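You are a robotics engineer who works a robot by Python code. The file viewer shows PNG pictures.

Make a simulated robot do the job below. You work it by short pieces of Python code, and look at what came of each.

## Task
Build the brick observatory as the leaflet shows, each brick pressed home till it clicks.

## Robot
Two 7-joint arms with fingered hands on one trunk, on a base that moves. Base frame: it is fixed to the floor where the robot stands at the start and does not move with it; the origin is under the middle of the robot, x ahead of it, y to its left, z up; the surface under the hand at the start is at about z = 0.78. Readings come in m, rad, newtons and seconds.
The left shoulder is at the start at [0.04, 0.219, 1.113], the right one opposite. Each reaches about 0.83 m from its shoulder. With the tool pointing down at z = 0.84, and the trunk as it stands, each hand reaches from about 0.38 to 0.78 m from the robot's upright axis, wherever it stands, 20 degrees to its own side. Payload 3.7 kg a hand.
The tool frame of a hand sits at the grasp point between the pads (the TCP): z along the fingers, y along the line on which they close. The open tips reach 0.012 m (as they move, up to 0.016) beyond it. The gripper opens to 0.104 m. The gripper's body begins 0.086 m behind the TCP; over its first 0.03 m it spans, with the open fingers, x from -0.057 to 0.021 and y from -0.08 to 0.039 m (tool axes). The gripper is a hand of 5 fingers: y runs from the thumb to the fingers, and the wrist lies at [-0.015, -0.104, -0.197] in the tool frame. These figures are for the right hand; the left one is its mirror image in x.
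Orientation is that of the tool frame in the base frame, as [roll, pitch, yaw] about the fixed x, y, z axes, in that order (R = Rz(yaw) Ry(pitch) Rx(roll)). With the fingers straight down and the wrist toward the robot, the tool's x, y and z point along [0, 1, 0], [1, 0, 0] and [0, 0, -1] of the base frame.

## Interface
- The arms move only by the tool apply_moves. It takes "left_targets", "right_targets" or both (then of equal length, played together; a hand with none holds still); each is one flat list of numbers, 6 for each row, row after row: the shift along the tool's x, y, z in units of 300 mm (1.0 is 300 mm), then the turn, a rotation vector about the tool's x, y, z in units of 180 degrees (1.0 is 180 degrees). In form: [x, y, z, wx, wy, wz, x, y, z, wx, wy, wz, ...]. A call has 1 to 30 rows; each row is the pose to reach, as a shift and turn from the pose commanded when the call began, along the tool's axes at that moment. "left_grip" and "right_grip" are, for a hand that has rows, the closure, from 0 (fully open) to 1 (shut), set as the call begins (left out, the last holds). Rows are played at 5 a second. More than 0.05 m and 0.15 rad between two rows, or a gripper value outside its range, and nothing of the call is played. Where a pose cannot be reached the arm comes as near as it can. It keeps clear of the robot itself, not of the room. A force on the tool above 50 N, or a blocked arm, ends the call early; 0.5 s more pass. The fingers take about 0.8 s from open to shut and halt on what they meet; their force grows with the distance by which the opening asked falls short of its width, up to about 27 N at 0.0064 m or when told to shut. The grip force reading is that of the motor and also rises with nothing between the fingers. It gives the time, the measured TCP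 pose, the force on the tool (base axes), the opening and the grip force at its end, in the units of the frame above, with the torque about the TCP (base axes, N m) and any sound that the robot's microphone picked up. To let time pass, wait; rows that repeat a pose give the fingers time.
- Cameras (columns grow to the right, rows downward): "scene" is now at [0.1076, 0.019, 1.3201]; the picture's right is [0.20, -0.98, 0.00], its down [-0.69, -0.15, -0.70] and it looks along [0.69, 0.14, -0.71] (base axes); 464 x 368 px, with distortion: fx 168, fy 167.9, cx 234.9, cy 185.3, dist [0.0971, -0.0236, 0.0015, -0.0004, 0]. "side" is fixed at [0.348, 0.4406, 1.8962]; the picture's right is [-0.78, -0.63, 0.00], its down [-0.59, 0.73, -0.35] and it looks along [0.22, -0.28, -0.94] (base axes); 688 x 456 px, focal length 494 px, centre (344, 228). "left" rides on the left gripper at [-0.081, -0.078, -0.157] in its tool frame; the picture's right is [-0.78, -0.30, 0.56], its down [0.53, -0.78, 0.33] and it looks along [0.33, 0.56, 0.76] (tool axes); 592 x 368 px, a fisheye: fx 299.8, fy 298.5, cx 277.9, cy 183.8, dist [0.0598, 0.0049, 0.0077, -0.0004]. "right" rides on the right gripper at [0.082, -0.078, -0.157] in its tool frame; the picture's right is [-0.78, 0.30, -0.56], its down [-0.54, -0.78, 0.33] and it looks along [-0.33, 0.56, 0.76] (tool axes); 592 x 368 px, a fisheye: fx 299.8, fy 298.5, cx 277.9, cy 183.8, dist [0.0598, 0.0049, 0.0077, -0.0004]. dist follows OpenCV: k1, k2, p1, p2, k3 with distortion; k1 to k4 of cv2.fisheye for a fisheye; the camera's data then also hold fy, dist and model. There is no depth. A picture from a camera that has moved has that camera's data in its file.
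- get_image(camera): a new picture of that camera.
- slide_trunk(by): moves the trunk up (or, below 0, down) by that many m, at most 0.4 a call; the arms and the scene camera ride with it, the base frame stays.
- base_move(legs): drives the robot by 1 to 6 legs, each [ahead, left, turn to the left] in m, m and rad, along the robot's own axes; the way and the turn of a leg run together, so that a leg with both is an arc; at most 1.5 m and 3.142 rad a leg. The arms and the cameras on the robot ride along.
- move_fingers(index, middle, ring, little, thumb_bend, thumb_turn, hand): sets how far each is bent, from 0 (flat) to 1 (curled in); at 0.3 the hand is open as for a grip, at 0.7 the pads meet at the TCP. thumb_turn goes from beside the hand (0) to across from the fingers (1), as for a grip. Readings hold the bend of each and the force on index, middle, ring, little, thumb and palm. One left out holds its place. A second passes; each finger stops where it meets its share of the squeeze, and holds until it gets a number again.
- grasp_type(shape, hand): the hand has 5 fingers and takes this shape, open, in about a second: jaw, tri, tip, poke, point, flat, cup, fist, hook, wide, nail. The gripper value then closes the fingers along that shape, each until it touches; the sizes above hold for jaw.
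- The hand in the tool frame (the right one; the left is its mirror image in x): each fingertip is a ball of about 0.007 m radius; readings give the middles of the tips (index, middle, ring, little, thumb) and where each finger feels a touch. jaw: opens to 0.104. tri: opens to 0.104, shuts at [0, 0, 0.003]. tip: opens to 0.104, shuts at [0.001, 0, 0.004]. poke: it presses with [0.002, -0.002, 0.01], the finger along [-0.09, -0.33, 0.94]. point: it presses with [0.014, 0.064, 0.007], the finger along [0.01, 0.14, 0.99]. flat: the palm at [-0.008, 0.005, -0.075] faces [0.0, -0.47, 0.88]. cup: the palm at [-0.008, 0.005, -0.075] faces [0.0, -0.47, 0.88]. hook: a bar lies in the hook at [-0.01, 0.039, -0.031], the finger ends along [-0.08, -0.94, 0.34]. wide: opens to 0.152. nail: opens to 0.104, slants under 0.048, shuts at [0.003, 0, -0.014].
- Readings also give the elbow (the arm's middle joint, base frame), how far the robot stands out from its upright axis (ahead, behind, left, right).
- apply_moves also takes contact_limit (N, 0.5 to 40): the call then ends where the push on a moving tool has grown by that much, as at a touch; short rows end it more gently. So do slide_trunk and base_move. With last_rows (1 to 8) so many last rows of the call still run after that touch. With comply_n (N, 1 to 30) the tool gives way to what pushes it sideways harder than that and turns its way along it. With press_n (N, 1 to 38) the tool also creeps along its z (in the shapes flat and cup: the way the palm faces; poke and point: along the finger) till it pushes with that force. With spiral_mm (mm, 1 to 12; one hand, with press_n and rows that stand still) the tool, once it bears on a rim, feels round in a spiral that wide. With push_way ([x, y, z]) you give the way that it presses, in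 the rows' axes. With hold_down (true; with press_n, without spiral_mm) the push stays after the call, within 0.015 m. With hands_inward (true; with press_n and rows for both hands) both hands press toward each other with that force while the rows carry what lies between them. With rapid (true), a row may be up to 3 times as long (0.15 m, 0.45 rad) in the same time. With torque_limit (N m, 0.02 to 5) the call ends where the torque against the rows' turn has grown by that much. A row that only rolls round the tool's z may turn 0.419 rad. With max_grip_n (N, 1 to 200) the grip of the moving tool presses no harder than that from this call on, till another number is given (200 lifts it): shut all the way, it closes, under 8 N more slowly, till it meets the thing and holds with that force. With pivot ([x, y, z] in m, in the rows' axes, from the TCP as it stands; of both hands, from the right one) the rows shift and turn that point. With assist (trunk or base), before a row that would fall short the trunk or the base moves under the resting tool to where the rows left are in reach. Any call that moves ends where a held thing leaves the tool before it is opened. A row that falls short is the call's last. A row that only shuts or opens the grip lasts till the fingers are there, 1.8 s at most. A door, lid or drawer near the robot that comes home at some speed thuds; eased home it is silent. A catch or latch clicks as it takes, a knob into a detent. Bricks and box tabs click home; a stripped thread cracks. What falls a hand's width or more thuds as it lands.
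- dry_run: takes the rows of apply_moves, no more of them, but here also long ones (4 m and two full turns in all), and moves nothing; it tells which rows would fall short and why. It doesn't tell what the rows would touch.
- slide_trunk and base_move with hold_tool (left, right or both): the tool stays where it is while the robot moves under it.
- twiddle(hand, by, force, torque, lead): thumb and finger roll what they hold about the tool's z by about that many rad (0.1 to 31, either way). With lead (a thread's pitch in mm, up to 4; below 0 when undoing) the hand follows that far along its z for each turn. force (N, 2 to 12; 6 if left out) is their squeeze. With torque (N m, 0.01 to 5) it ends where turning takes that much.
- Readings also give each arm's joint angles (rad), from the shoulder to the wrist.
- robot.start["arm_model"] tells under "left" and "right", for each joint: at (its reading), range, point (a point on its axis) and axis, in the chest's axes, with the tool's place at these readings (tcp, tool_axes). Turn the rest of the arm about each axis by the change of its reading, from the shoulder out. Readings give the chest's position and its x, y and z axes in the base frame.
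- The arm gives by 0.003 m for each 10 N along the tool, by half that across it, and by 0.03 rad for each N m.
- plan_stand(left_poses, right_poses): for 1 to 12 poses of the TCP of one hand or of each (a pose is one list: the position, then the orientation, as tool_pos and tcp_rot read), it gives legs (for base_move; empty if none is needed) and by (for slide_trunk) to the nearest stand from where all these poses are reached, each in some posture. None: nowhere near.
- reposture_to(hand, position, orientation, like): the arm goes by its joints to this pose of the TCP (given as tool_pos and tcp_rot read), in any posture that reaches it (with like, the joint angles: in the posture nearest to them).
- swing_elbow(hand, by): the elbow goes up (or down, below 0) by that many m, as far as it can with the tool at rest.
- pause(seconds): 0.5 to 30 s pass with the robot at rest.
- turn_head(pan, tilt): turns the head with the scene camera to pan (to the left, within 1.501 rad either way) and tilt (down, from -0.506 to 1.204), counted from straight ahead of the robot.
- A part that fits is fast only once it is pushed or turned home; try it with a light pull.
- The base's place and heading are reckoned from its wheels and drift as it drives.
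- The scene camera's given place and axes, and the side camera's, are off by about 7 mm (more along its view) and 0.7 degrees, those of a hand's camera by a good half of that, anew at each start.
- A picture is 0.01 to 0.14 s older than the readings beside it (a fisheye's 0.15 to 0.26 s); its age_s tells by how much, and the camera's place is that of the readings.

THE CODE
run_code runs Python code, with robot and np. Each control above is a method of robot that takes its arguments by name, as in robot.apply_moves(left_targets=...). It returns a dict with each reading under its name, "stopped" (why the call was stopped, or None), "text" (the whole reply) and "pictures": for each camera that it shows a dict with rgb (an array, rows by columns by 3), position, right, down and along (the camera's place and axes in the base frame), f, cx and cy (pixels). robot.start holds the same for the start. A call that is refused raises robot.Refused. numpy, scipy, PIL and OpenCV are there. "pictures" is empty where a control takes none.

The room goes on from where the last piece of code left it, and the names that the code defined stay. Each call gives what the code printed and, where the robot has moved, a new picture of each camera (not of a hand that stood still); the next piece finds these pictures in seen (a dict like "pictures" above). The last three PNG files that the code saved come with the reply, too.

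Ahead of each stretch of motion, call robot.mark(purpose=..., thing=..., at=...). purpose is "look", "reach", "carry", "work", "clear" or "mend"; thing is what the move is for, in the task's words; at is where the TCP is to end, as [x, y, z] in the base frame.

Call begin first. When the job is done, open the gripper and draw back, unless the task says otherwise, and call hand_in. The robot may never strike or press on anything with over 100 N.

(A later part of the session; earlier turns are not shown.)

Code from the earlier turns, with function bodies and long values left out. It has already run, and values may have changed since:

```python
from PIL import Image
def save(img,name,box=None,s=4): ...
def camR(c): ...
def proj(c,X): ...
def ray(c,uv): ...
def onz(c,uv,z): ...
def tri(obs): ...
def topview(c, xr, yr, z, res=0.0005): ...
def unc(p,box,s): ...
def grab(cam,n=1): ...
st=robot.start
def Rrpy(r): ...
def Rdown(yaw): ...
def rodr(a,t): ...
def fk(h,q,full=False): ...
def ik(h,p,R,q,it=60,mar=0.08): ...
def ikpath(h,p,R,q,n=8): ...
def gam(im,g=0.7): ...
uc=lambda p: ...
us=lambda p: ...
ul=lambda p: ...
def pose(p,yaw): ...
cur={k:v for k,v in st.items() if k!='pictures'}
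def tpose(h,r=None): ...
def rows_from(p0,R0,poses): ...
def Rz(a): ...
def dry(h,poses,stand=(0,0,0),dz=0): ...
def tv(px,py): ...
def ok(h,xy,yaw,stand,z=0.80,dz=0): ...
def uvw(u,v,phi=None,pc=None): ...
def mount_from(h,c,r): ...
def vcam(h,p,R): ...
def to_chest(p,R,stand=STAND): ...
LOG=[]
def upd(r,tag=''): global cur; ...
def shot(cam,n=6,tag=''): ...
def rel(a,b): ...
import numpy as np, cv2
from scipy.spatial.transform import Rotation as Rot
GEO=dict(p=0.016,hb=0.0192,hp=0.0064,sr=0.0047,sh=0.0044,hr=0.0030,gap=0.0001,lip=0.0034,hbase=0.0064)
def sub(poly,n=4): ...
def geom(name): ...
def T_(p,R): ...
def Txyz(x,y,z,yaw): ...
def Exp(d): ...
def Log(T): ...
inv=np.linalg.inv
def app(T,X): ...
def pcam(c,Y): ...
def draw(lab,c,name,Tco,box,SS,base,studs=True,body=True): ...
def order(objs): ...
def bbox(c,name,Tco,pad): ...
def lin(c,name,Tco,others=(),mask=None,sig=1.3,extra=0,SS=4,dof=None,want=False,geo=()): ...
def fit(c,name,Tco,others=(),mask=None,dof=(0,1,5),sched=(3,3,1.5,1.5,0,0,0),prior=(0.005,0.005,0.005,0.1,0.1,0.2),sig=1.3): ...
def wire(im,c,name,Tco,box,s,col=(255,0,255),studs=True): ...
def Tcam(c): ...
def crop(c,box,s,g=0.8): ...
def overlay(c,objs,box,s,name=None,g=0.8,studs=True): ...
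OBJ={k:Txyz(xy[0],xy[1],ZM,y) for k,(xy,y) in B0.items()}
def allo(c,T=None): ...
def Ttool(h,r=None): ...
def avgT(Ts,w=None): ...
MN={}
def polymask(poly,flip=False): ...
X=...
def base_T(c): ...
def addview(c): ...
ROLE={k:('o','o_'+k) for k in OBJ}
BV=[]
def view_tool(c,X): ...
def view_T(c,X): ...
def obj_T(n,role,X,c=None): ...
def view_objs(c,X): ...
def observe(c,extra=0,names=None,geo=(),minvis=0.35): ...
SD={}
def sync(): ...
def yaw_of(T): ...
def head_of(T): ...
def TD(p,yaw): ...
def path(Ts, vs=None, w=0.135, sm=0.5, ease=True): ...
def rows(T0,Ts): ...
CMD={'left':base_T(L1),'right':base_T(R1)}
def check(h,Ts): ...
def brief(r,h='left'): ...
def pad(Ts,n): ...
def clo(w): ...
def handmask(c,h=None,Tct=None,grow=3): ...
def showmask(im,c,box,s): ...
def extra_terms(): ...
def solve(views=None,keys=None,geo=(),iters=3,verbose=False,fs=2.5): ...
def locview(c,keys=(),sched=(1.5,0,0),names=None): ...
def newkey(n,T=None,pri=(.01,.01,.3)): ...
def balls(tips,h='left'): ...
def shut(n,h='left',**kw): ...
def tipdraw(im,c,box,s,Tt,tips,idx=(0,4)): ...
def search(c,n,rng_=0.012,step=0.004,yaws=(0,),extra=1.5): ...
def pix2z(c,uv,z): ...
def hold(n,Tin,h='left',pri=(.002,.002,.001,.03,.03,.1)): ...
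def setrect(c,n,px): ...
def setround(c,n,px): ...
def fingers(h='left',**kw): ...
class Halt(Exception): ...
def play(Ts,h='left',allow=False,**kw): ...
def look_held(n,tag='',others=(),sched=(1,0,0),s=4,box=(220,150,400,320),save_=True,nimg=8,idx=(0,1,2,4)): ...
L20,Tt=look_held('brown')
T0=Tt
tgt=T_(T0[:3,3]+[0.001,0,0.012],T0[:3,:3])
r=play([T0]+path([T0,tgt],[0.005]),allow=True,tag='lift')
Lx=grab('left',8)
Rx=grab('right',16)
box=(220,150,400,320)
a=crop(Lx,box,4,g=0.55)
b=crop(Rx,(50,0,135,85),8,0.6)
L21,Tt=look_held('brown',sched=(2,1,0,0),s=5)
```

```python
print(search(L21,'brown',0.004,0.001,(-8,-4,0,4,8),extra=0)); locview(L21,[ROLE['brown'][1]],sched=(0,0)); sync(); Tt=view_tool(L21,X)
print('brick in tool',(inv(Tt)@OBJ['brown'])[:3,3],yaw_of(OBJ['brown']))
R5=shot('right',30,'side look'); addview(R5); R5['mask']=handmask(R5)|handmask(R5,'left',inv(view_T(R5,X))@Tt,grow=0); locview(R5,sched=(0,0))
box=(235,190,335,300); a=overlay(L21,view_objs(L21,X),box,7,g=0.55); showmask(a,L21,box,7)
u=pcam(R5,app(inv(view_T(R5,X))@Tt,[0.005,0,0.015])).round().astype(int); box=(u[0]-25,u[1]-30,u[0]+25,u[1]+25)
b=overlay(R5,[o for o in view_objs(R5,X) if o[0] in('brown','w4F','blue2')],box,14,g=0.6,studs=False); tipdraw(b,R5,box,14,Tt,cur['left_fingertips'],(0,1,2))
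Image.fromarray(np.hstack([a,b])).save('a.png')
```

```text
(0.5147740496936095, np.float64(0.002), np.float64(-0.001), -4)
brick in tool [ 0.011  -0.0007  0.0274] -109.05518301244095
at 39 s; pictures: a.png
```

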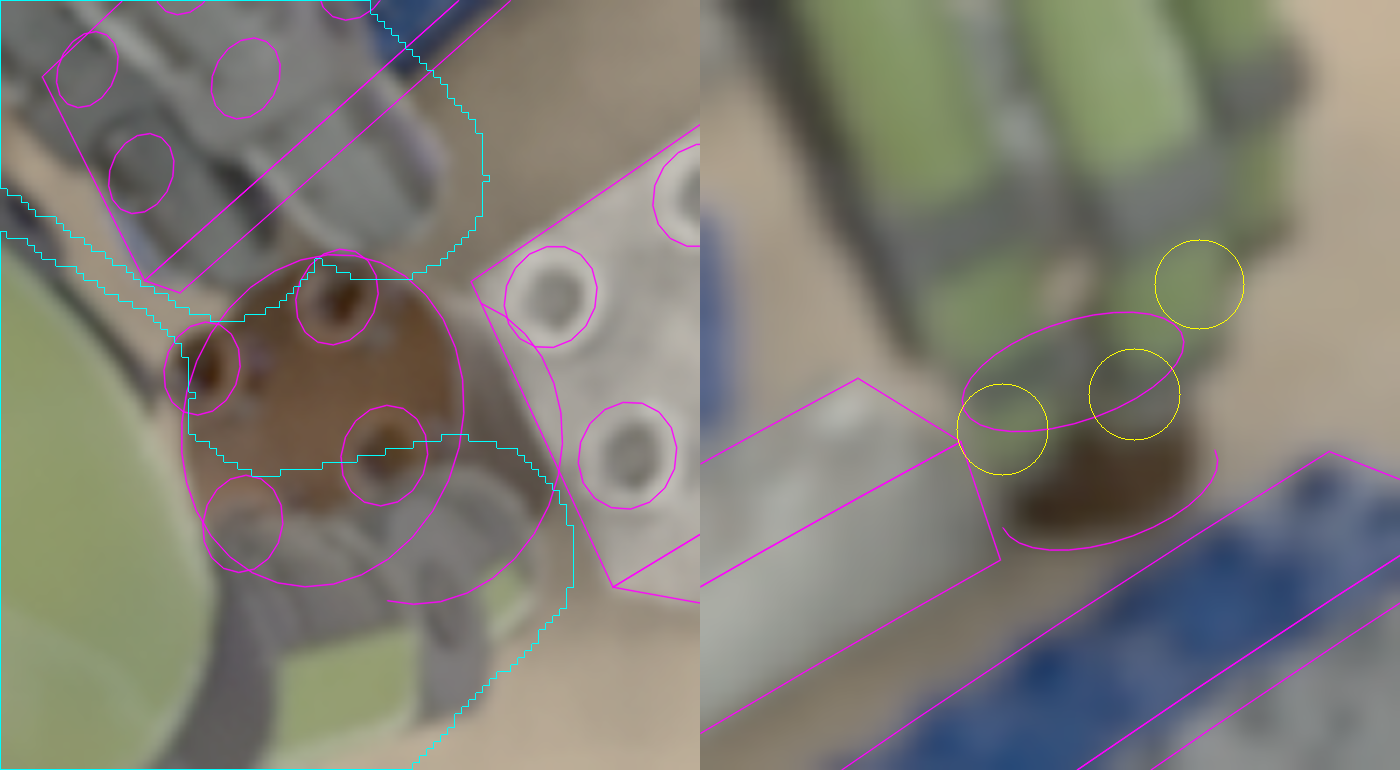

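```python
robot.mark(purpose='mend',thing='brown round brick',at=[float(x) for x in OBJ['brown'][:3,3]+[-0.007,0,0.013]])
CMD['left']=Tt; T0=Tt
r=fingers(index=0.60,middle=0.58,ring=0.675,thumb_bend=0.545)
tgt=TD(OBJ['brown'][:3,3]+[0,0,0.0130],-106)@Exp(np.array([-0.0075,0.002,0,0,0,0]))
mid=T_(tgt[:3,3]+[0,0,0.011],tgt[:3,:3])
r=play(path([T0,mid,tgt],[0.003,0.005]),max_grip_n=8)
L22,Tt=look_held('brown',save_=False); CMD['left']=Tt
r=fingers(index=0.68,middle=0.635,ring=0.70,thumb_bend=0.64)
r=upd(robot.pause(seconds=0.8)); brief(r); print((np.array(r['left_fingertips'])*1e3).round(1).tolist(),r['left_bend'],[k for k in r if k not in st])
Lx=grab('left',8); Rx=grab('right',16); print(Lx['sd'])
box=(220,150,400,320); a=crop(Lx,box,4,g=0.55); b=crop(Rx,(50,0,135,85),8,0.6)
Image.fromarray(np.hstack([a,b])).save('a.png')
```

```text
t 39.8 stop None p [0.6745 0.0874 0.8182] head -106.0 tilt 0.1 F [-0.1, 0.1, -0.4] M [-0.02, -0.03, 0.02] w 0.035 gf 0.1 ff [0.0, 0.1, 0.0, 0.0, 0.0, 0.0]
   > left_mean force: [-0.05, -0.19, 0.35]
   > right_mean force: [0.03, -0.07, 0.14]
[[-5.9, 19.3, 4.3], [11.1, 24.6, 3.8], [28.3, 11.6, 0.3], [32.9, -14.0, -58.5], [0.4, -29.7, 3.0]] [0.59, 0.57, 0.67, 0.95, 0.55, 1.0]
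t 41.3 stop None p [0.6781 0.0841 0.8018] head -106.0 tilt 0.1 F [-0.8, 0.1, 0.3] M [0.0, 0.02, -0.02] w 0.035 gf 0.1 ff [0.0, 0.1, 0.2, 0.0, 0.0, 0.0]
   > left joints allow a turn about the tool's z of: [0.873, -4.363]
brick in tool [ 0.007  -0.0026  0.0126] [ 0.6853  0.0853 -1.874 ] yaw -107.4 sd 4.9
t 42.6 stop None p [0.6786 0.0841 0.802 ] head -106.0 tilt 0.3 F [-0.9, -0.4, 4.4] M [0.02, 0.01, 0.0] w 0.0183 gf 0.1 ff [0.0, 0.0, 0.1, 0.0, 0.0, 0.0]
   > left_mean force: [-0.03, -0.07, 1.43]
   > right_mean force: [-0.02, -0.04, -0.01]
[[-7.3, 14.7, 4.6], [10.5, 18.5, 5.3], [27.4, 8.6, 0.4], [32.9, -14.0, -58.5], [-0.8, -18.2, 3.9]] [0.63, 0.6, 0.7, 0.95, 0.64, 1.0]
t 43.4 stop None p [0.6786 0.084  0.8025] head -106.0 tilt 0.3 F [-0.4, 0.1, 4.1] M [-0.01, -0.01, -0.02] w 0.0137 gf 0.1 ff [0.1, 0.1, 0.0, 0.1, 0.0, 0.0]
   > left_mean force: [0.17, -0.45, 2.61]
   > right_mean force: [-0.11, -0.01, -0.01]
[[-5.8, 9.8, 4.2], [11.3, 17.9, 4.7], [27.4, 8.6, 0.4], [32.9, -14.0, -58.5], [-0.8, -18.2, 3.9]] [0.67, 0.61, 0.69, 0.95, 0.64, 1.0] ['left_mean force', 'right_mean force']
3.3508143424987793
at 44 s; pictures: scene, left, side, a.png
```

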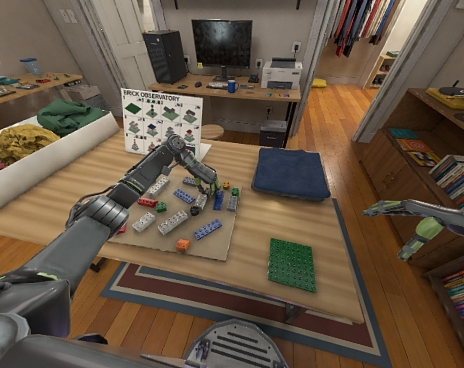

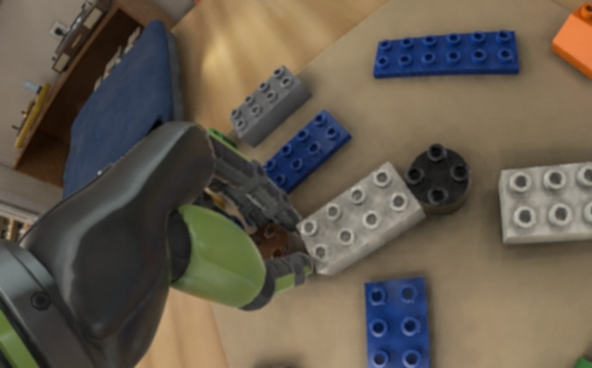

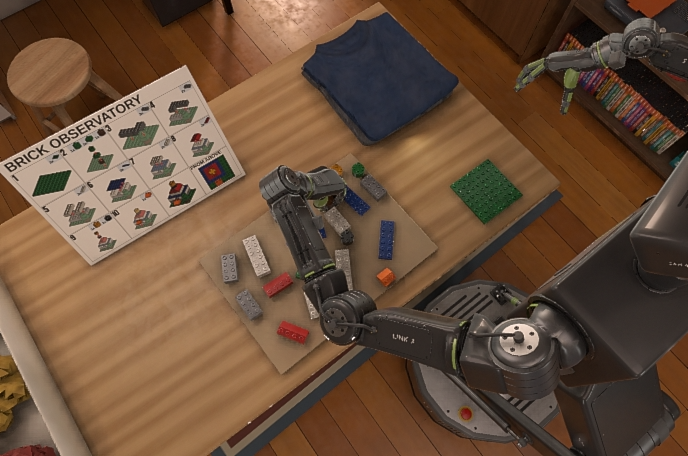

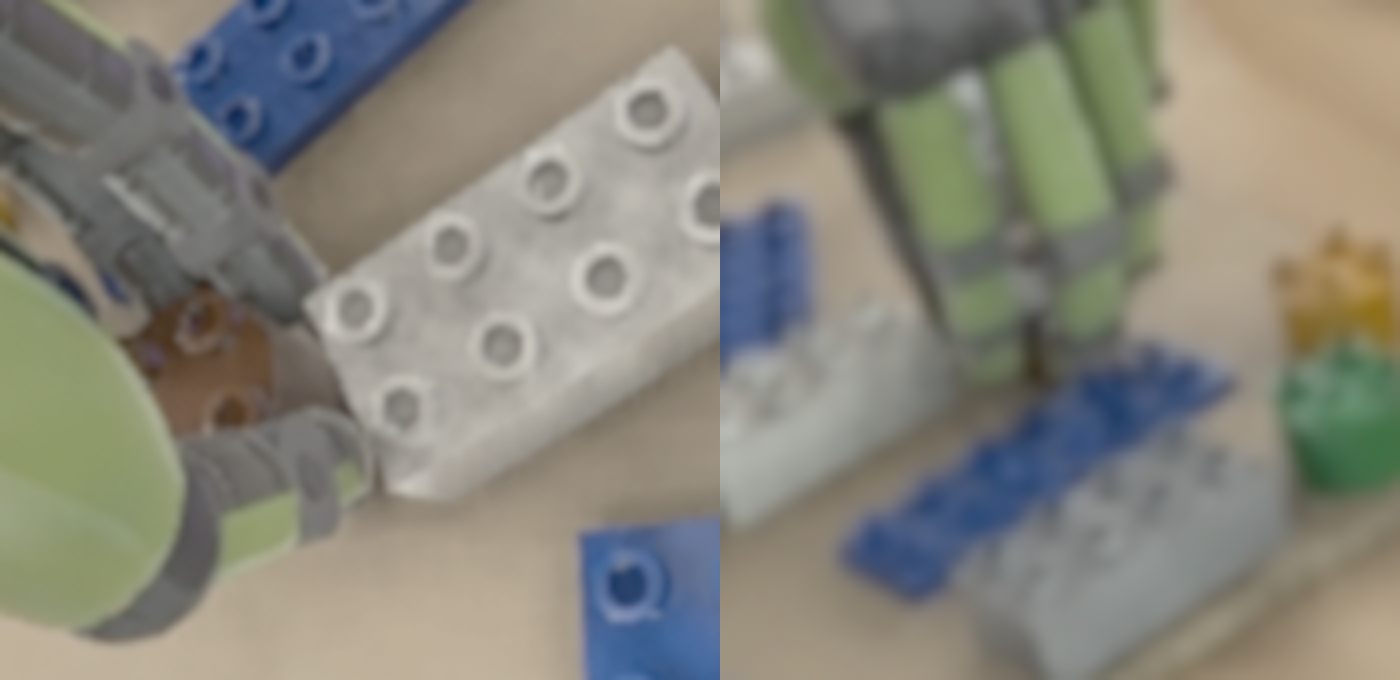

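```python
robot.mark(purpose='carry',thing='brown round brick',at=[float(x) for x in list(uvw(7,1))+[0.805]])
T0=CMD['left']
tgt=T_(T0[:3,3]+[0.001,0,0.014],T0[:3,:3])
r=play(path([T0,tgt],[0.006]),allow=True,tag='lift'); print((np.array(r['left_fingertips'])*1e3).round(1).tolist(),r['left_bend'],[k for k in r if k not in st])
Lx=grab('left',8); Rx=grab('right',16); print(Lx['sd'])
box=(220,150,400,320); a=crop(Lx,box,4,g=0.55); b=crop(Rx,(50,0,135,85),8,0.6)
Image.fromarray(np.hstack([a,b])).save('a.png')
```

```text
t 44.9 stop None p [0.6797 0.084  0.8147] head -106.0 tilt 0.3 F [-0.5, 0.0, -0.8] M [0.01, -0.01, 0.0] w 0.0135 gf 3.2 ff [0.2, 1.5, 2.0, 0.0, 3.7, 0.1]
   > left_touch: [-, [0.01, 0.0115, 0.003], [0.023, 0.0067, 0.0075], -, [0.002, -0.0163, 0.0038]]
   > left joints allow a turn about the tool's z of: [0.873, -2.618]
[[-5.7, 8.6, 4.3], [9.8, 16.5, 3.1], [27.4, 8.6, 0.4], [32.9, -14.0, -58.5], [1.4, -18.8, 4.5]] [0.68, 0.64, 0.7, 0.95, 0.7, 1.0] ['left_touch', "left joints allow a turn about the tool's z of"]
2.779784917831421
at 45 s; pictures: scene, left, side, a.png
```

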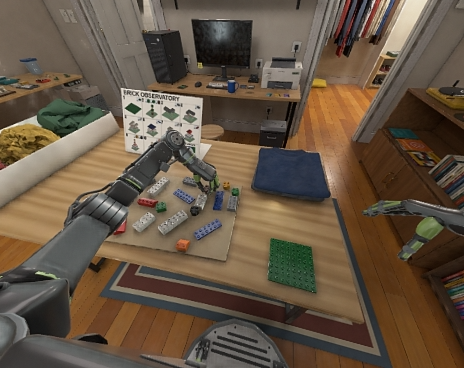

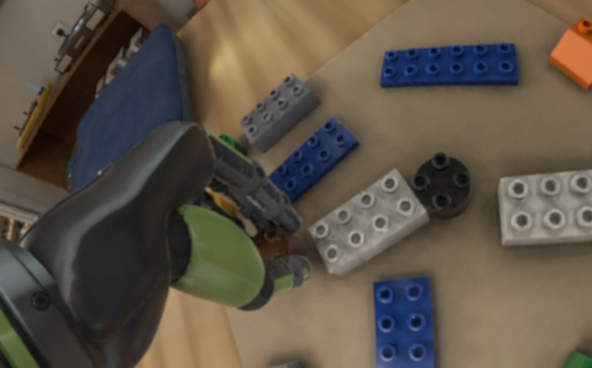

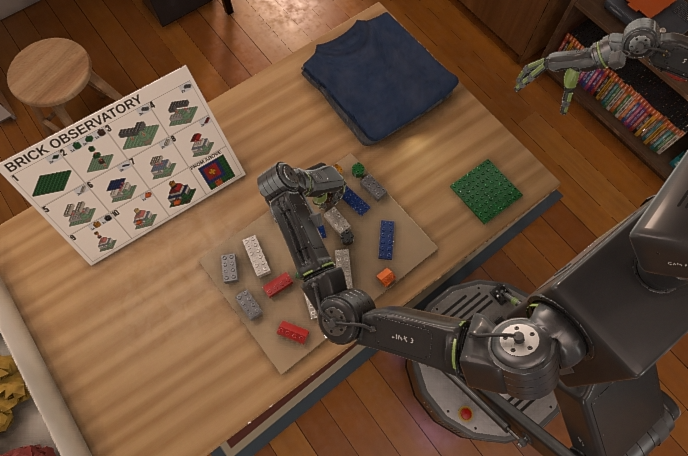

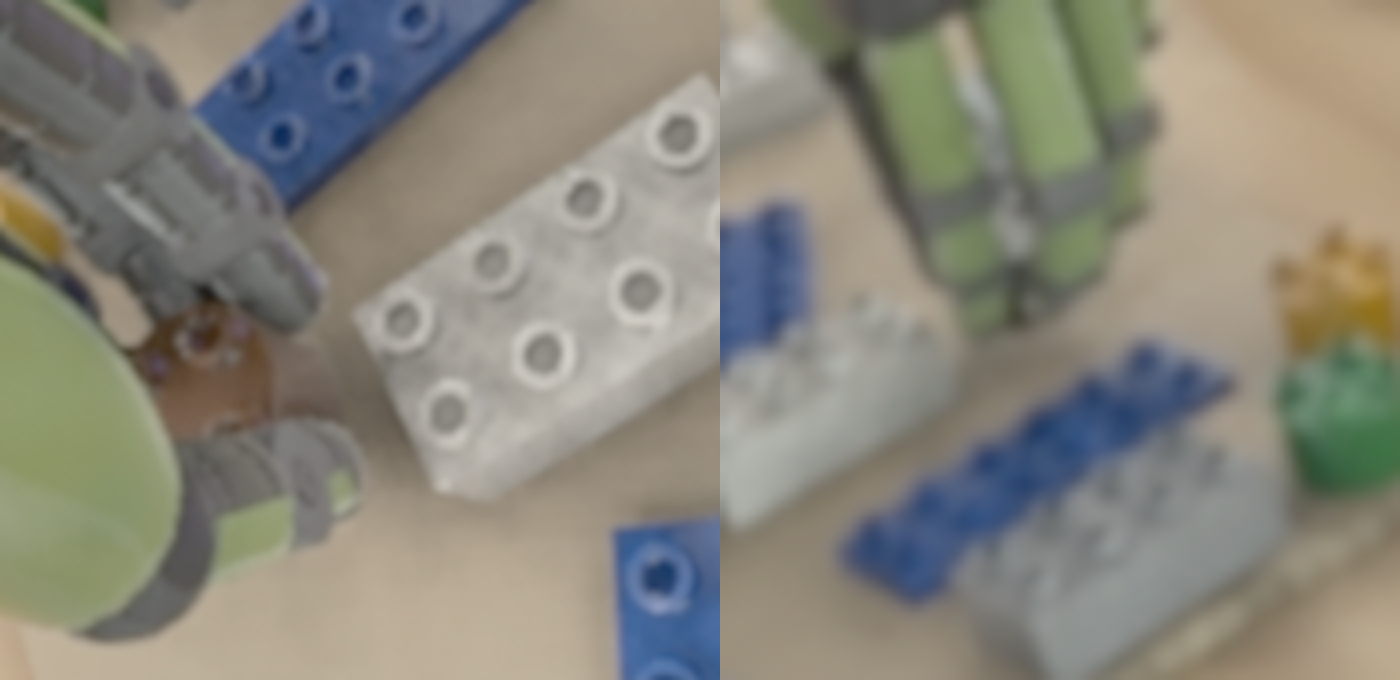

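```python
T0=CMD['left']
tgt=TD([0.56,0.01,0.875],-104); mid=T_(T0[:3,3]+[0,0,0.035],T0[:3,:3])
t7=np.r_[uvw(7,1,yaw_of(OBJ['plate'])+90,OBJ['plate'][:2,3]),0]; print(t7)
end=TD([t7[0],t7[1],0.835],-104.3)@Exp(np.array([-0.012,0.003,0,0,0,0]))
Ts=path([T0,mid,TD([0.45,-0.13,0.865],-104),end],[0.02,0.035,0.03]); print(len(Ts),check('left',Ts))
Lh=grab('left',24)
save(gam(Lh['rgb'],0.5),'a.png',(235,200,325,290),10)
```

```text
[ 0.3468 -0.2246  0.    ]
18 every row is in reach
at 45 s; pictures: scene, side, a.png
```

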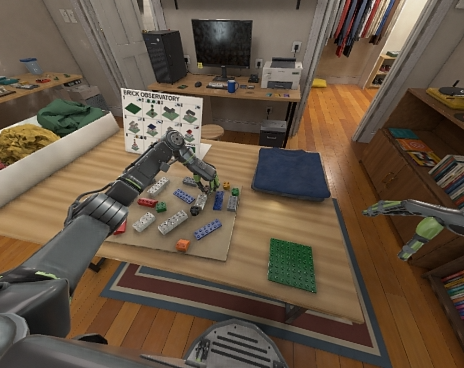

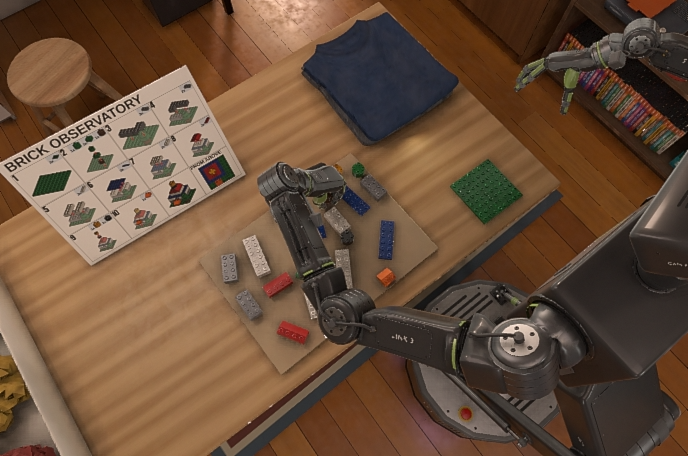

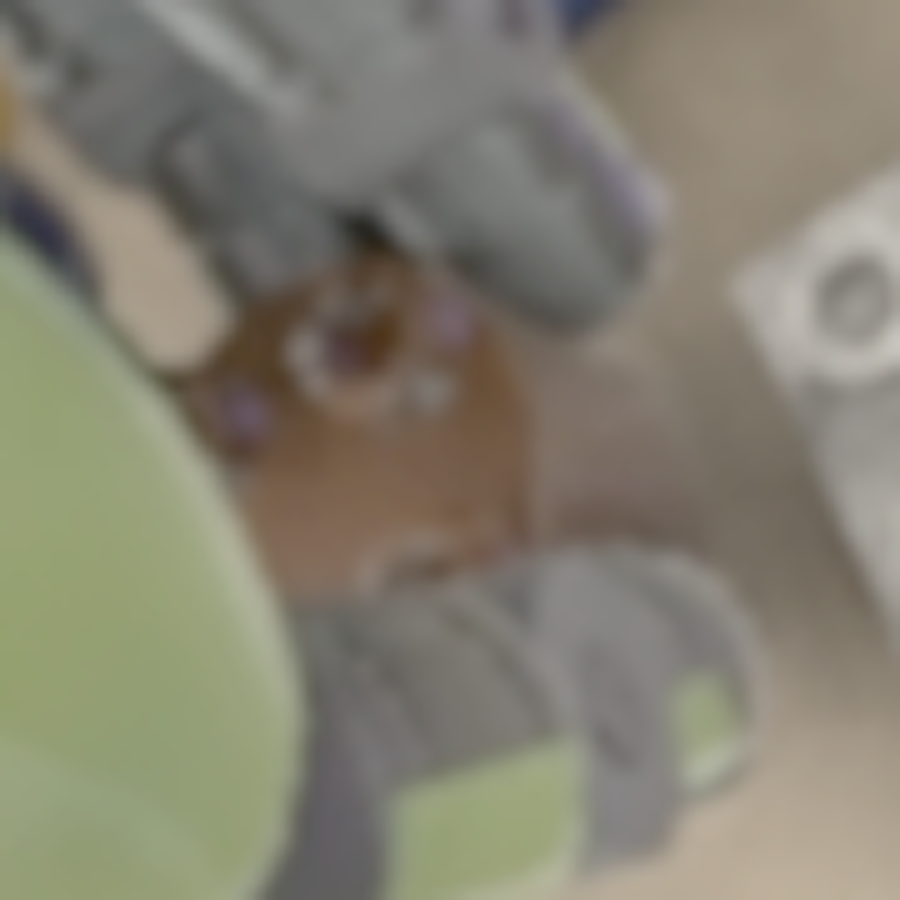

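```python
def cropmask(polys,box,s,grow=1.5,base=None):
    m=np.zeros((368*4,592*4),np.uint8)
    for p in polys: cv2.fillPoly(m,[((unc(p,box[:2],s)+0.5)*4).astype(np.int32)],1)
    k=int(grow*4)*2+1; m=cv2.dilate(m,cv2.getStructuringElement(cv2.MORPH_ELLIPSE,(k,k)))
    return m.reshape(368,4,592,4).mean((1,3))>0.5
pol=[[(0,0),(550,0),(570,60),(665,200),(650,290),(580,338),(500,312),(420,255),(370,240),(240,305),(160,195),(0,90)],[(0,170),(100,290),(180,390),(250,520),(290,600),(450,590),(550,550),(660,545),(740,600),(765,700),(720,800),(600,900),(0,900)]]
Lh['cam']='left'; Lh['st']=dict(cur); Lh['tag']='held brown'
hm=handmask(Lh); loc=np.zeros_like(hm); loc[200:290,235:325]=True
BMASK=np.where(loc,cropmask(pol,(235,200),10),hm); Lh['mask']=BMASK
Tct=inv(MN['left']@Exp(X['m_left']))
def pix_in_tool(c,uv,z):
    Ttc=inv(Tct); d=Ttc[:3,:3]@(camR(c).T@ray(c,uv)[0]); return Ttc[:3,3]+d*(z-Ttc[2,3])/d[2]
zb=0.0128
s1=pix_in_tool(Lh,(269.7,234.3),zb-0.0237); s2=pix_in_tool(Lh,(277,259),zb-0.0237); print(s1,s2,np.linalg.norm(s1-s2))
def Tin_(x,y,z,a): return T_([x,y,z],Rot.from_euler('z',a,degrees=True).as_matrix()@np.diag([1,-1,-1.]))
d=(s1-s2)[:2]; d/=np.linalg.norm(d); nrm=np.array([d[1],-d[0]]); cen=s1[:2]-0.008*d+0.008*nrm; ang=np.degrees(np.arctan2(d[1],d[0])); print(cen,ang)
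Tin=Tin_(cen[0],cen[1],zb,ang)
T,o=fit(Lh,'brown',Tct@Tin,[],BMASK,dof=(0,1,5),sched=(0,0,0,0,0)); Tin=inv(Tct)@T; print(Tin[:3,3],yaw_of(Tin),o['sd'],o['rms'])
overlay(Lh,[('brown',T)],(235,200,325,290),8,'a.png',g=0.5);
```

```text
[ 0.0039  0.0024 -0.0109] [ 0.0045 -0.0139 -0.0109] 0.016284231763315987
[ 0.0122 -0.0054] 91.85777975456361
[ 0.012  -0.0049  0.0128] 94.73472814169325 [0.0003 0.0003 0.033 ] 5.980994316779953
at 45 s; pictures: a.png
```

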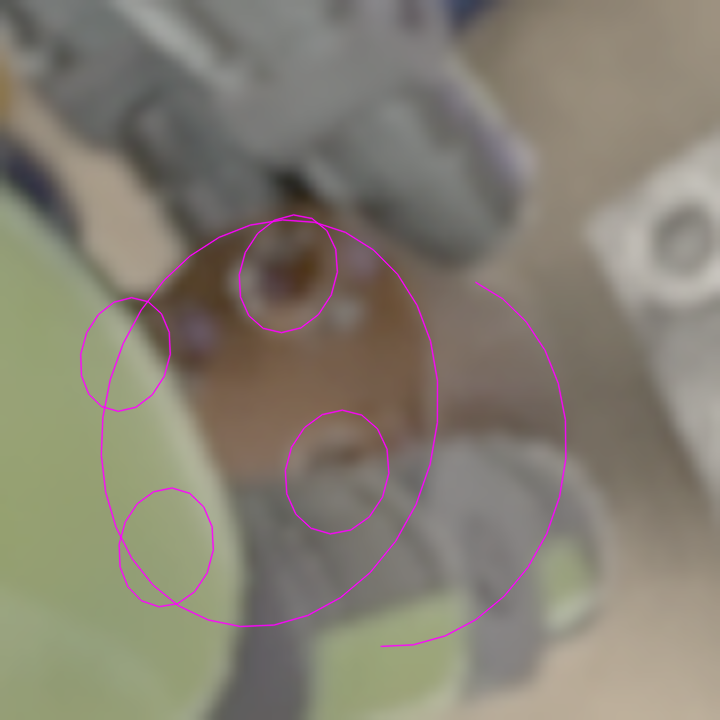

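```python
def goal_T(u,v,z,yaw=0): return OBJ['plate']@Txyz((u-4)*GEO['p'],(v-4)*GEO['p'],GEO['hbase']+z,yaw)
def tool_for(Tg,Tin,head,sym=90):
    # tool pose that puts the held brick at Tg (any of its symmetric turns), with the heading nearest to head
    c_=[Tg@Txyz(0,0,0,a)@inv(Tin) for a in range(0,360,sym)]
    return min(c_,key=lambda T:abs((head_of(T)-head+180)%360-180))
def up(T,dz): T=T.copy(); T[2,3]+=dz; return T
hk=hold('brown',Tin,pri=(.002,.002,.0015,.03,.03,.1))
robot.mark(purpose='carry',thing='brown round brick',at=[float(x) for x in tool_for(goal_T(7,1,0),Tin,-104)[:3,3]])
end=up(tool_for(goal_T(7,1,0),Tin,-104),0.028); print(end[:3,3],head_of(end))
T0=CMD['left']; mid=T_(T0[:3,3]+[0,0,0.035],T0[:3,:3])
Ts=path([T0,mid,TD([0.44,-0.14,0.862],-102),end],[0.018,0.035,0.03])
r=play(Ts,tag='carry'); print((np.array(r['left_fingertips'])*1e3).round(1).tolist(),r['left_bend'],r['chest position'])
L23=shot('left',20,'over plate'); L23['mask']=np.where(loc,BMASK,handmask(L23)); addview(L23)
R6=shot('right',16,'over plate'); addview(R6)
box=(220,120,480,340); a=overlay(L23,view_objs(L23,X),box,4,g=0.55)
box=(10,160,150,307); b=overlay(R6,[o for o in view_objs(R6,X) if o[0]=='brown'],box,6,g=0.55)
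Image.fromarray(np.hstack([a,b[:880]])).save('a.png')
```

```text
[ 0.3342 -0.2274  0.8286] -99.6235198603881
t 48.9 stop None p [ 0.3364 -0.2263  0.8322] head -99.7 tilt 0.1 F [-0.3, 0.9, 0.1] M [-0.01, -0.01, -0.03] w 0.0134 gf 3.9 ff [0.1, 1.6, 2.2, 0.0, 3.7, 0.0]
   > left_touch: [-, [0.01, 0.0129, 0.0026], [0.0236, 0.0073, 0.0077], -, [0.0018, -0.0157, 0.0044]]
   > left joints allow a turn about the tool's z of: [1.745, -1.047]
[[-5.7, 8.6, 4.3], [9.8, 16.5, 3.1], [27.4, 8.6, 0.4], [32.9, -14.0, -58.5], [1.4, -18.8, 4.5]] [0.68, 0.64, 0.7, 0.95, 0.7, 1.0] [0.0961, -0.0042, 1.1118]
at 49 s; pictures: scene, left, side, a.png
```

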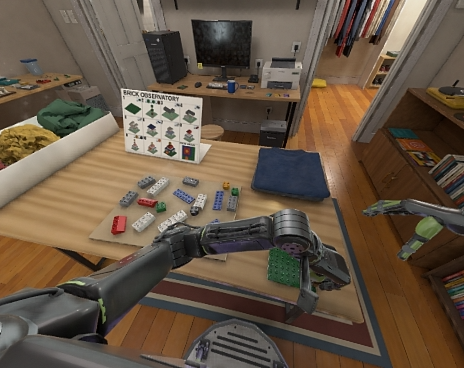

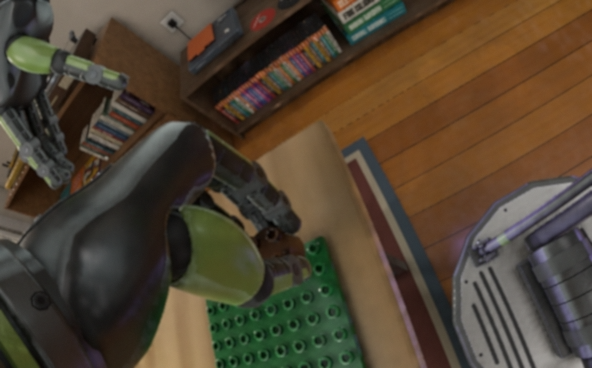

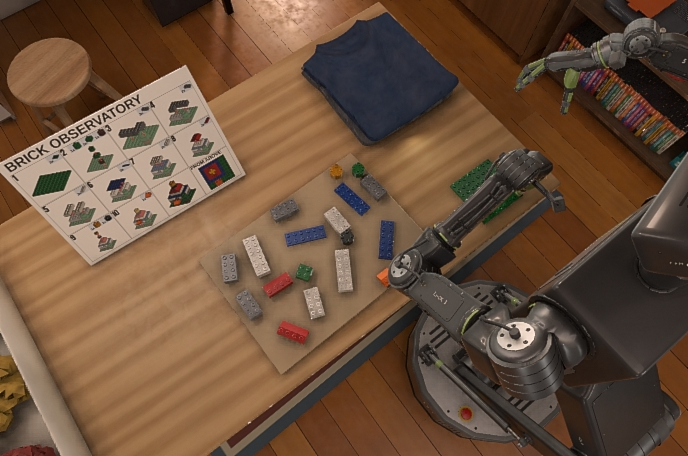

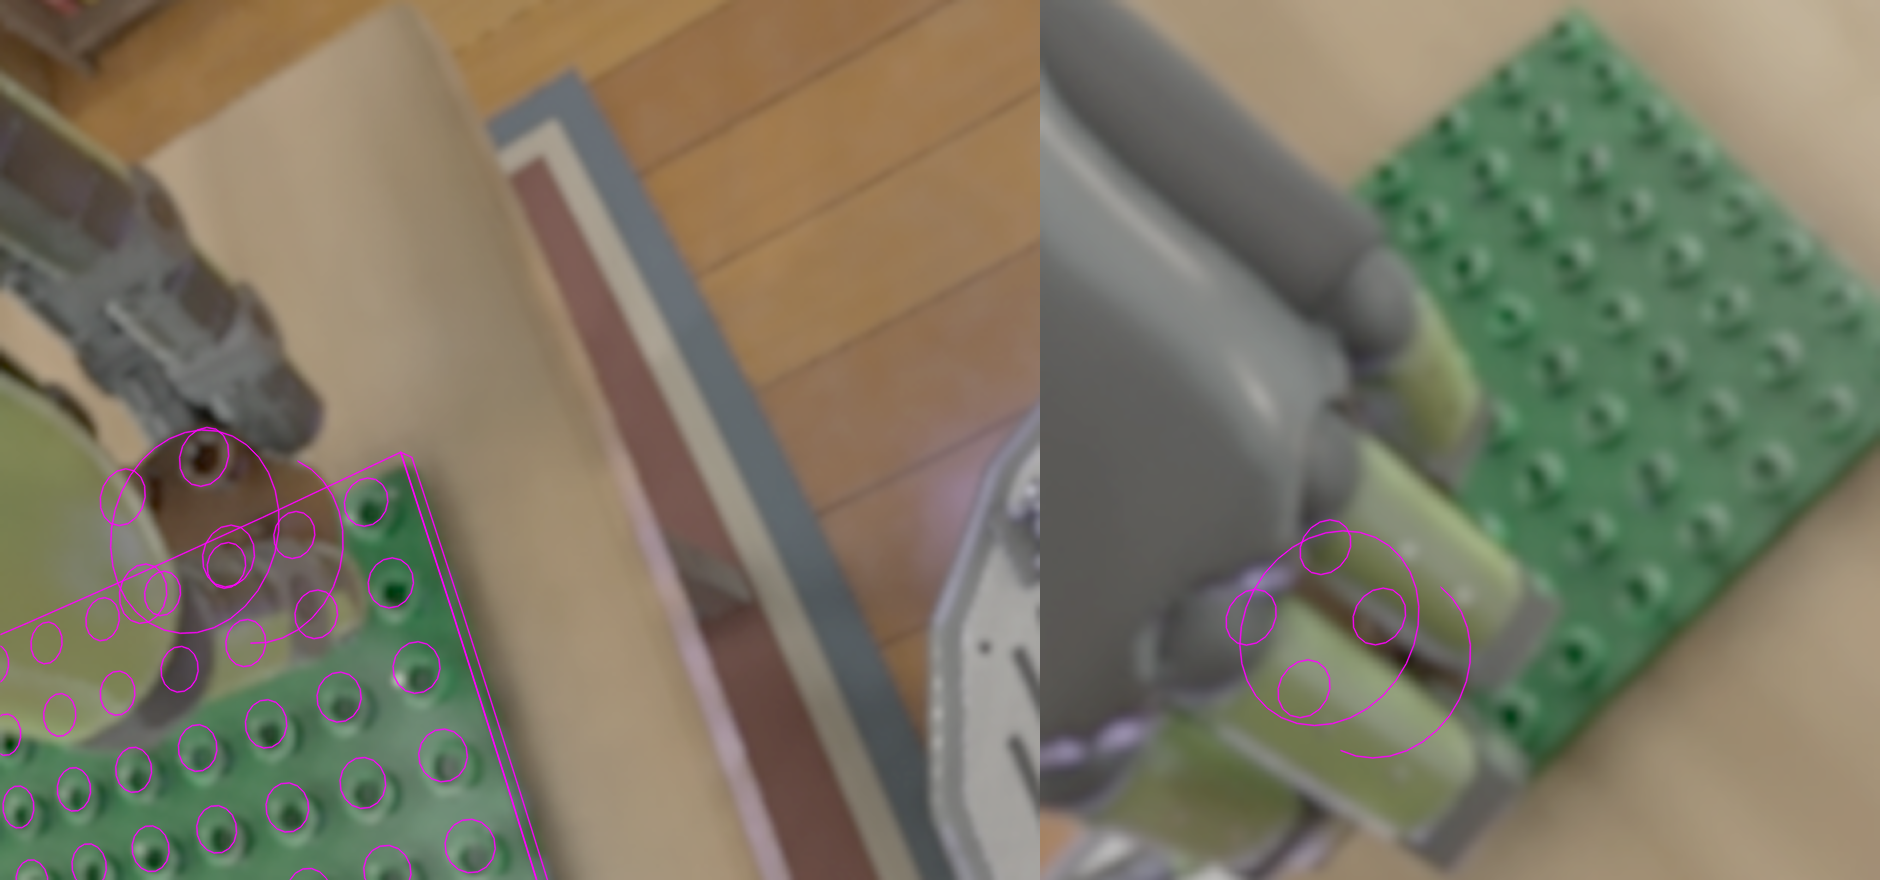

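```python
R6['mask']=handmask(R6)|handmask(R6,'left',inv(view_T(R6,X))@view_tool(L23,X),grow=5); R6['skip']=('brown',)
locview(R6,sched=(0,0))
for ex in (2,1,0,0):
    observe(L23,ex,minvis=0.15); solve([L23],['v_%d'%L23['id'],hk],iters=2)
print({n:round(o['chi'],2) for n,o in L23['obs'].items()})
solve(verbose=True); observe(L23,0,minvis=0.15); solve(verbose=True); sync()
for k in ['m_left','z','o_plate',hk,'v_%d'%L23['id']]: print(k,X[k],SD[k])
Tin=Exp(X[hk]); print(Tin[:3,3],yaw_of(Tin),Tin[:3,2])
Tt=view_tool(L23,X); print('brick vs goal',Log(inv(goal_T(7,1,0))@Tt@Tin), yaw_of(inv(goal_T(7,1,0))@Tt@Tin))
box=(230,200,380,368); overlay(L23,view_objs(L23,X),box,6,'a.png',g=0.5);
```

```text
{'brown': np.float64(0.13), 'plate': np.float64(0.53)}
obs 412 chi med/max 0.57 19.63
obs 412 chi med/max 0.57 19.68
m_left [-0.0034  0.0012  0.0072  0.0023  0.0001  0.0003] [0.0004 0.0003 0.0006 0.0006 0.0005 0.0007]
z [0.7888 0.7821] [0.0007 0.0007]
o_plate [ 0.4046 -0.1897 -1.8248] [0.0003 0.0003 0.0009]
h_brown_99 [ 0.0115 -0.0047  0.0124 -2.1219 -2.3119  0.06  ] [0.0007 0.0007 0.0011 0.0197 0.0214 0.0367]
v_38 [-0.0004  0.0013 -0.0001 -0.0005  0.0003  0.0004] [0.0003 0.0003 0.0003 0.0013 0.0012 0.001 ]
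[ 0.0115 -0.0047  0.0124] 94.9278498850018 [-0.0281 -0.0262 -0.9993]
brick vs goal [ 0.0004  0.0012  0.0325  0.0281 -0.0246 -0.0016] -0.11200836630733609
at 49 s; pictures: a.png
```

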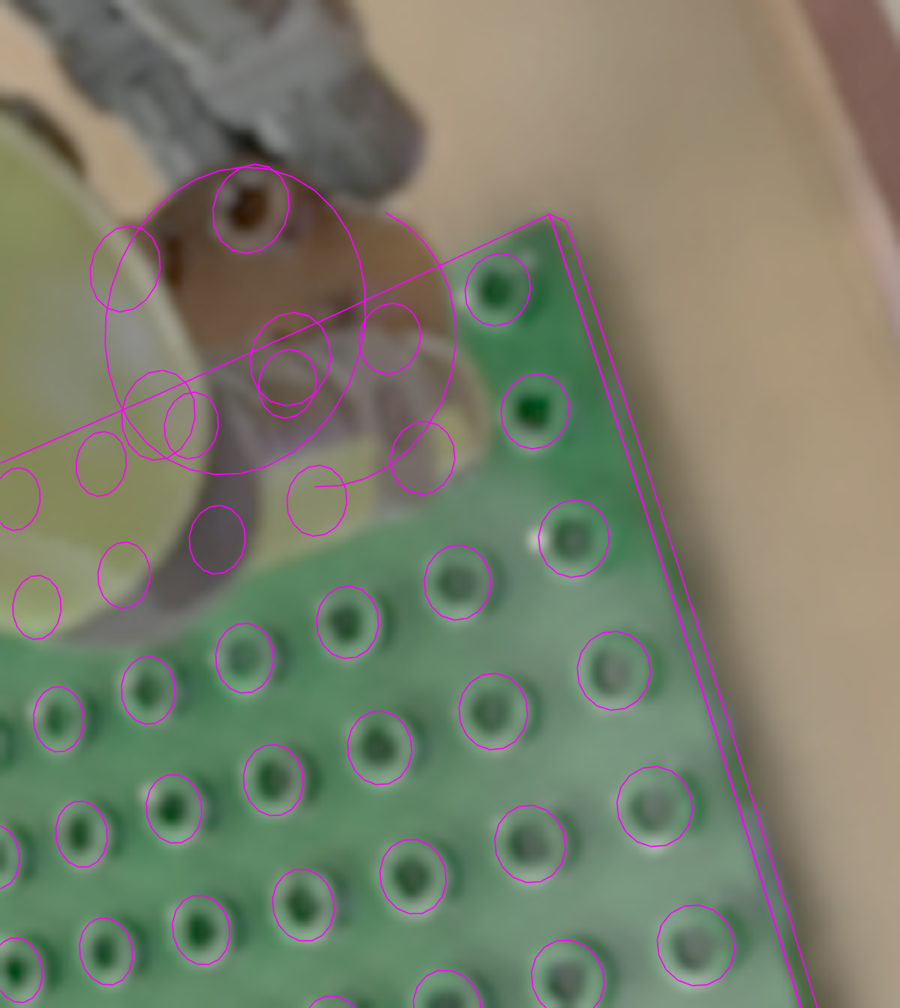

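```python
def prune(th=3):
    n=0
    for c in BV:
        for k in [k for k,o in c['obs'].items() if o.get('chi',0)>th]: del c['obs'][k]; n+=1
    return n
print(prune()); solve(); sync()
def level(Tin,keep=0.0):
    d=Tin_(*Tin[:3,3],yaw_of(Tin)); return avgT([d,Tin],[1-keep,keep])
def err(Tg,Tt,Tin,sym=90):
    E=inv(Tg)@Tt@Tin; a=(yaw_of(E)+sym/2)%sym-sym/2
    return 'du %.1f dv %.1f dz %.1f mm, yaw %.1f, tilt (%.1f %.1f)'%(*(E[:3,3]*1e3),a,*np.degrees(E[:2,2]))
Tg=goal_T(7,1,0); Tin=Exp(X[hk]); Tt=view_tool(L23,X); CMD['left']=Tt
tgt=up(tool_for(Tg,level(Tin),-104),0.0068)
r=play(path([Tt,tgt],[0.012]),tag='lower'); print(r.get('left_touch'))
L24=shot('left',20,'near plate'); L24['mask']=np.where(loc,BMASK,handmask(L24)); addview(L24)
for ex in (1,0,0):
    observe(L24,ex,minvis=0.15); solve([L23,L24],['v_%d'%L24['id'],hk],iters=2)
Tin=Exp(X[hk]); Tt=view_tool(L24,X); print(err(Tg,Tt,Tin),X['v_%d'%L24['id']],Tin[:3,3],Log(inv(tgt)@Tt))
box=(230,190,380,340); overlay(L24,view_objs(L24,X),box,6,'a.png',g=0.5);
```

```text
4
t 50.1 stop None p [ 0.3343 -0.2273  0.8047] head -99.8 tilt 0.1 F [0.4, -0.3, 1.3] M [0.04, -0.04, 0.0] w 0.0134 gf 4.5 ff [0.1, 1.6, 3.0, 0.0, 4.1, 0.0]
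   > left_touch: [-, [0.01, 0.0135, 0.0031], [0.0233, 0.0075, 0.0069], -, [0.0019, -0.0157, 0.0038]]
   > left joints allow a turn about the tool's z of: [1.745, -1.047]
[None, [0.01, 0.0135, 0.0031], [0.0233, 0.0075, 0.0069], None, [0.0019, -0.0157, 0.0038]]
du 1.1 dv 0.3 dz 5.3 mm, yaw -0.2, tilt (-1.3 -2.1) [-0.      0.0011 -0.0002  0.      0.0002 -0.0002] [ 0.0115 -0.0046  0.0124] [ 0.0002  0.001   0.0016 -0.0002 -0.0022  0.0025]
at 50 s; pictures: scene, left, side, a.png
```

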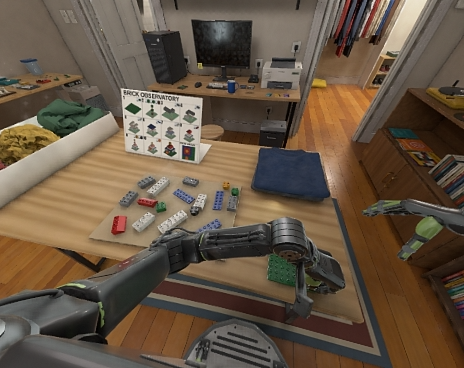

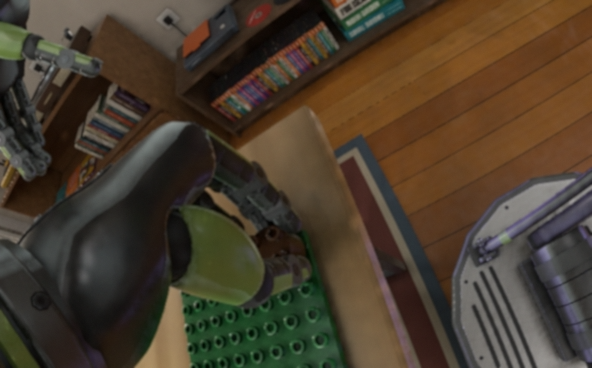

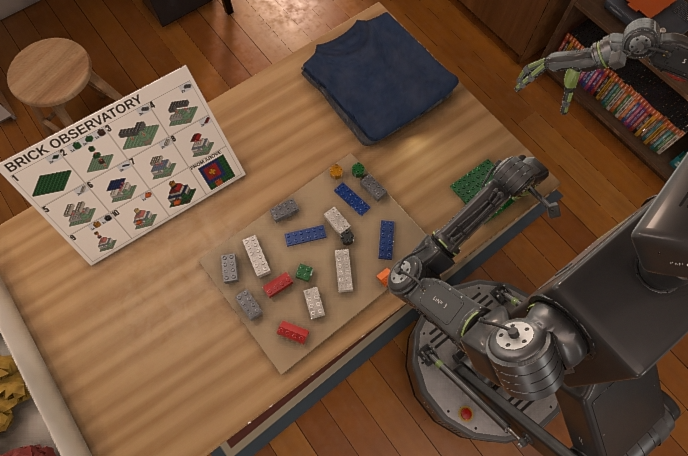

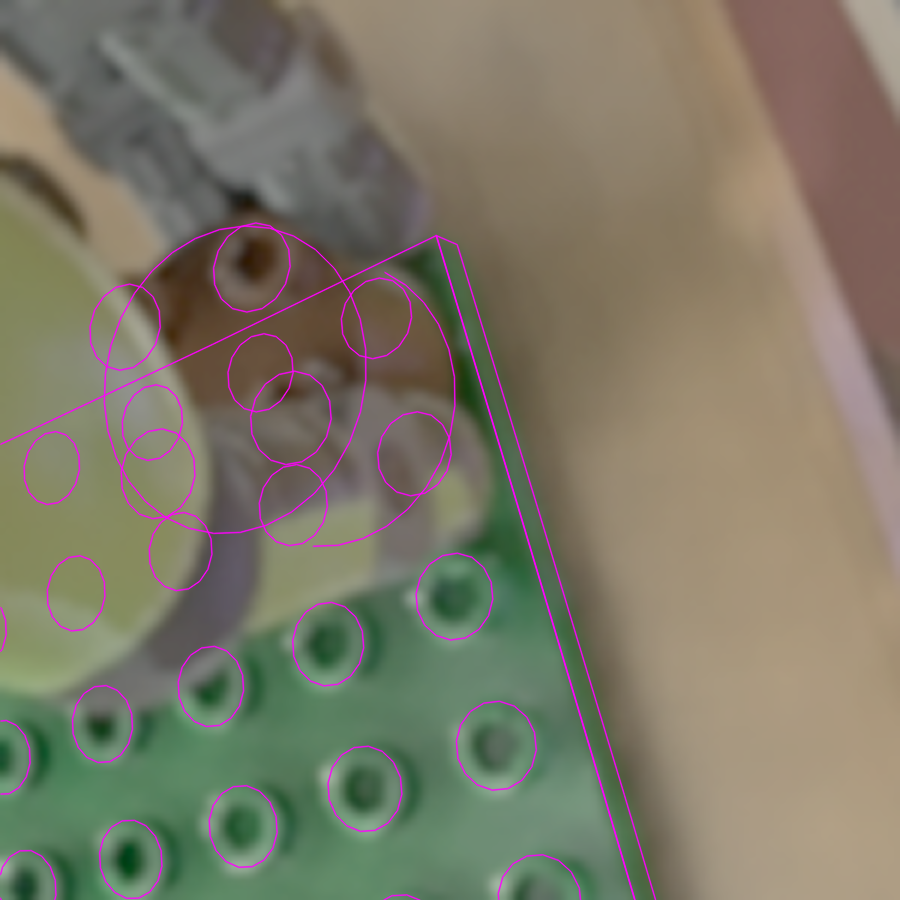

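```python
CMD['left']=Tt
robot.mark(purpose='work',thing='brown round brick',at=[float(x) for x in tool_for(Tg,level(Tin),-104)[:3,3]])
home=tool_for(Tg,level(Tin),-104)
Ts=[up(home,z) for z in (0.0053,0.004,0.0025,0.001,-0.0005)]
r=play(Ts,allow=True,contact_limit=5,tag='seat'); print(r.get('left_touch'),(np.array(r['left_fingertips'])*1e3).round(1).tolist())
L25=shot('left',16,'seat'); L25['mask']=np.where(loc,BMASK,handmask(L25)); hk2=hold('brown',Tin,pri=(.001,.001,.0015,.05,.05,.05)); addview(L25)
for ex in (1,0,0):
    observe(L25,ex,minvis=0.15); solve([L25],['v_%d'%L25['id'],hk2],iters=2)
Tin2=Exp(X[hk2]); Tt=view_tool(L25,X); print(err(Tg,Tt,Tin2),'|',err(Tg,Tt,Tin),X['v_%d'%L25['id']],Tin2[:3,3])
box=(230,190,380,340); overlay(L25,view_objs(L25,X),box,6,'a.png',g=0.5);
```

```text
t 51.6 stop None p [ 0.3331 -0.2251  0.801 ] head -99.3 tilt 0.2 F [0.1, 0.6, 2.7] M [0.06, -0.03, 0.02] w 0.0139 gf 4.6 ff [0.1, 1.8, 1.9, 0.0, 4.2, 0.0]
   > left_touch: [-, [0.0106, 0.0122, 0.0032], [0.0246, 0.0059, 0.0004], -, [0.0035, -0.0157, 0.0049]]
   > left joints allow a turn about the tool's z of: [1.745, -1.047]
[None, [0.0106, 0.0122, 0.0032], [0.0246, 0.0059, 0.0004], None, [0.0035, -0.0157, 0.0049]] [[-5.7, 8.6, 4.3], [9.8, 15.1, 2.5], [28.0, 7.2, -0.5], [32.9, -14.0, -58.5], [1.4, -18.8, 4.5]]
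du 0.0 dv 0.1 dz 3.2 mm, yaw 0.6, tilt (-0.8 -2.7) | du -0.3 dv -0.8 dz 2.0 mm, yaw 0.4, tilt (-1.4 -2.1) [ 0.0002  0.0008 -0.0005 -0.      0.0007 -0.0019] [ 0.0124 -0.0041  0.0111]
at 52 s; pictures: scene, left, side, a.png
```

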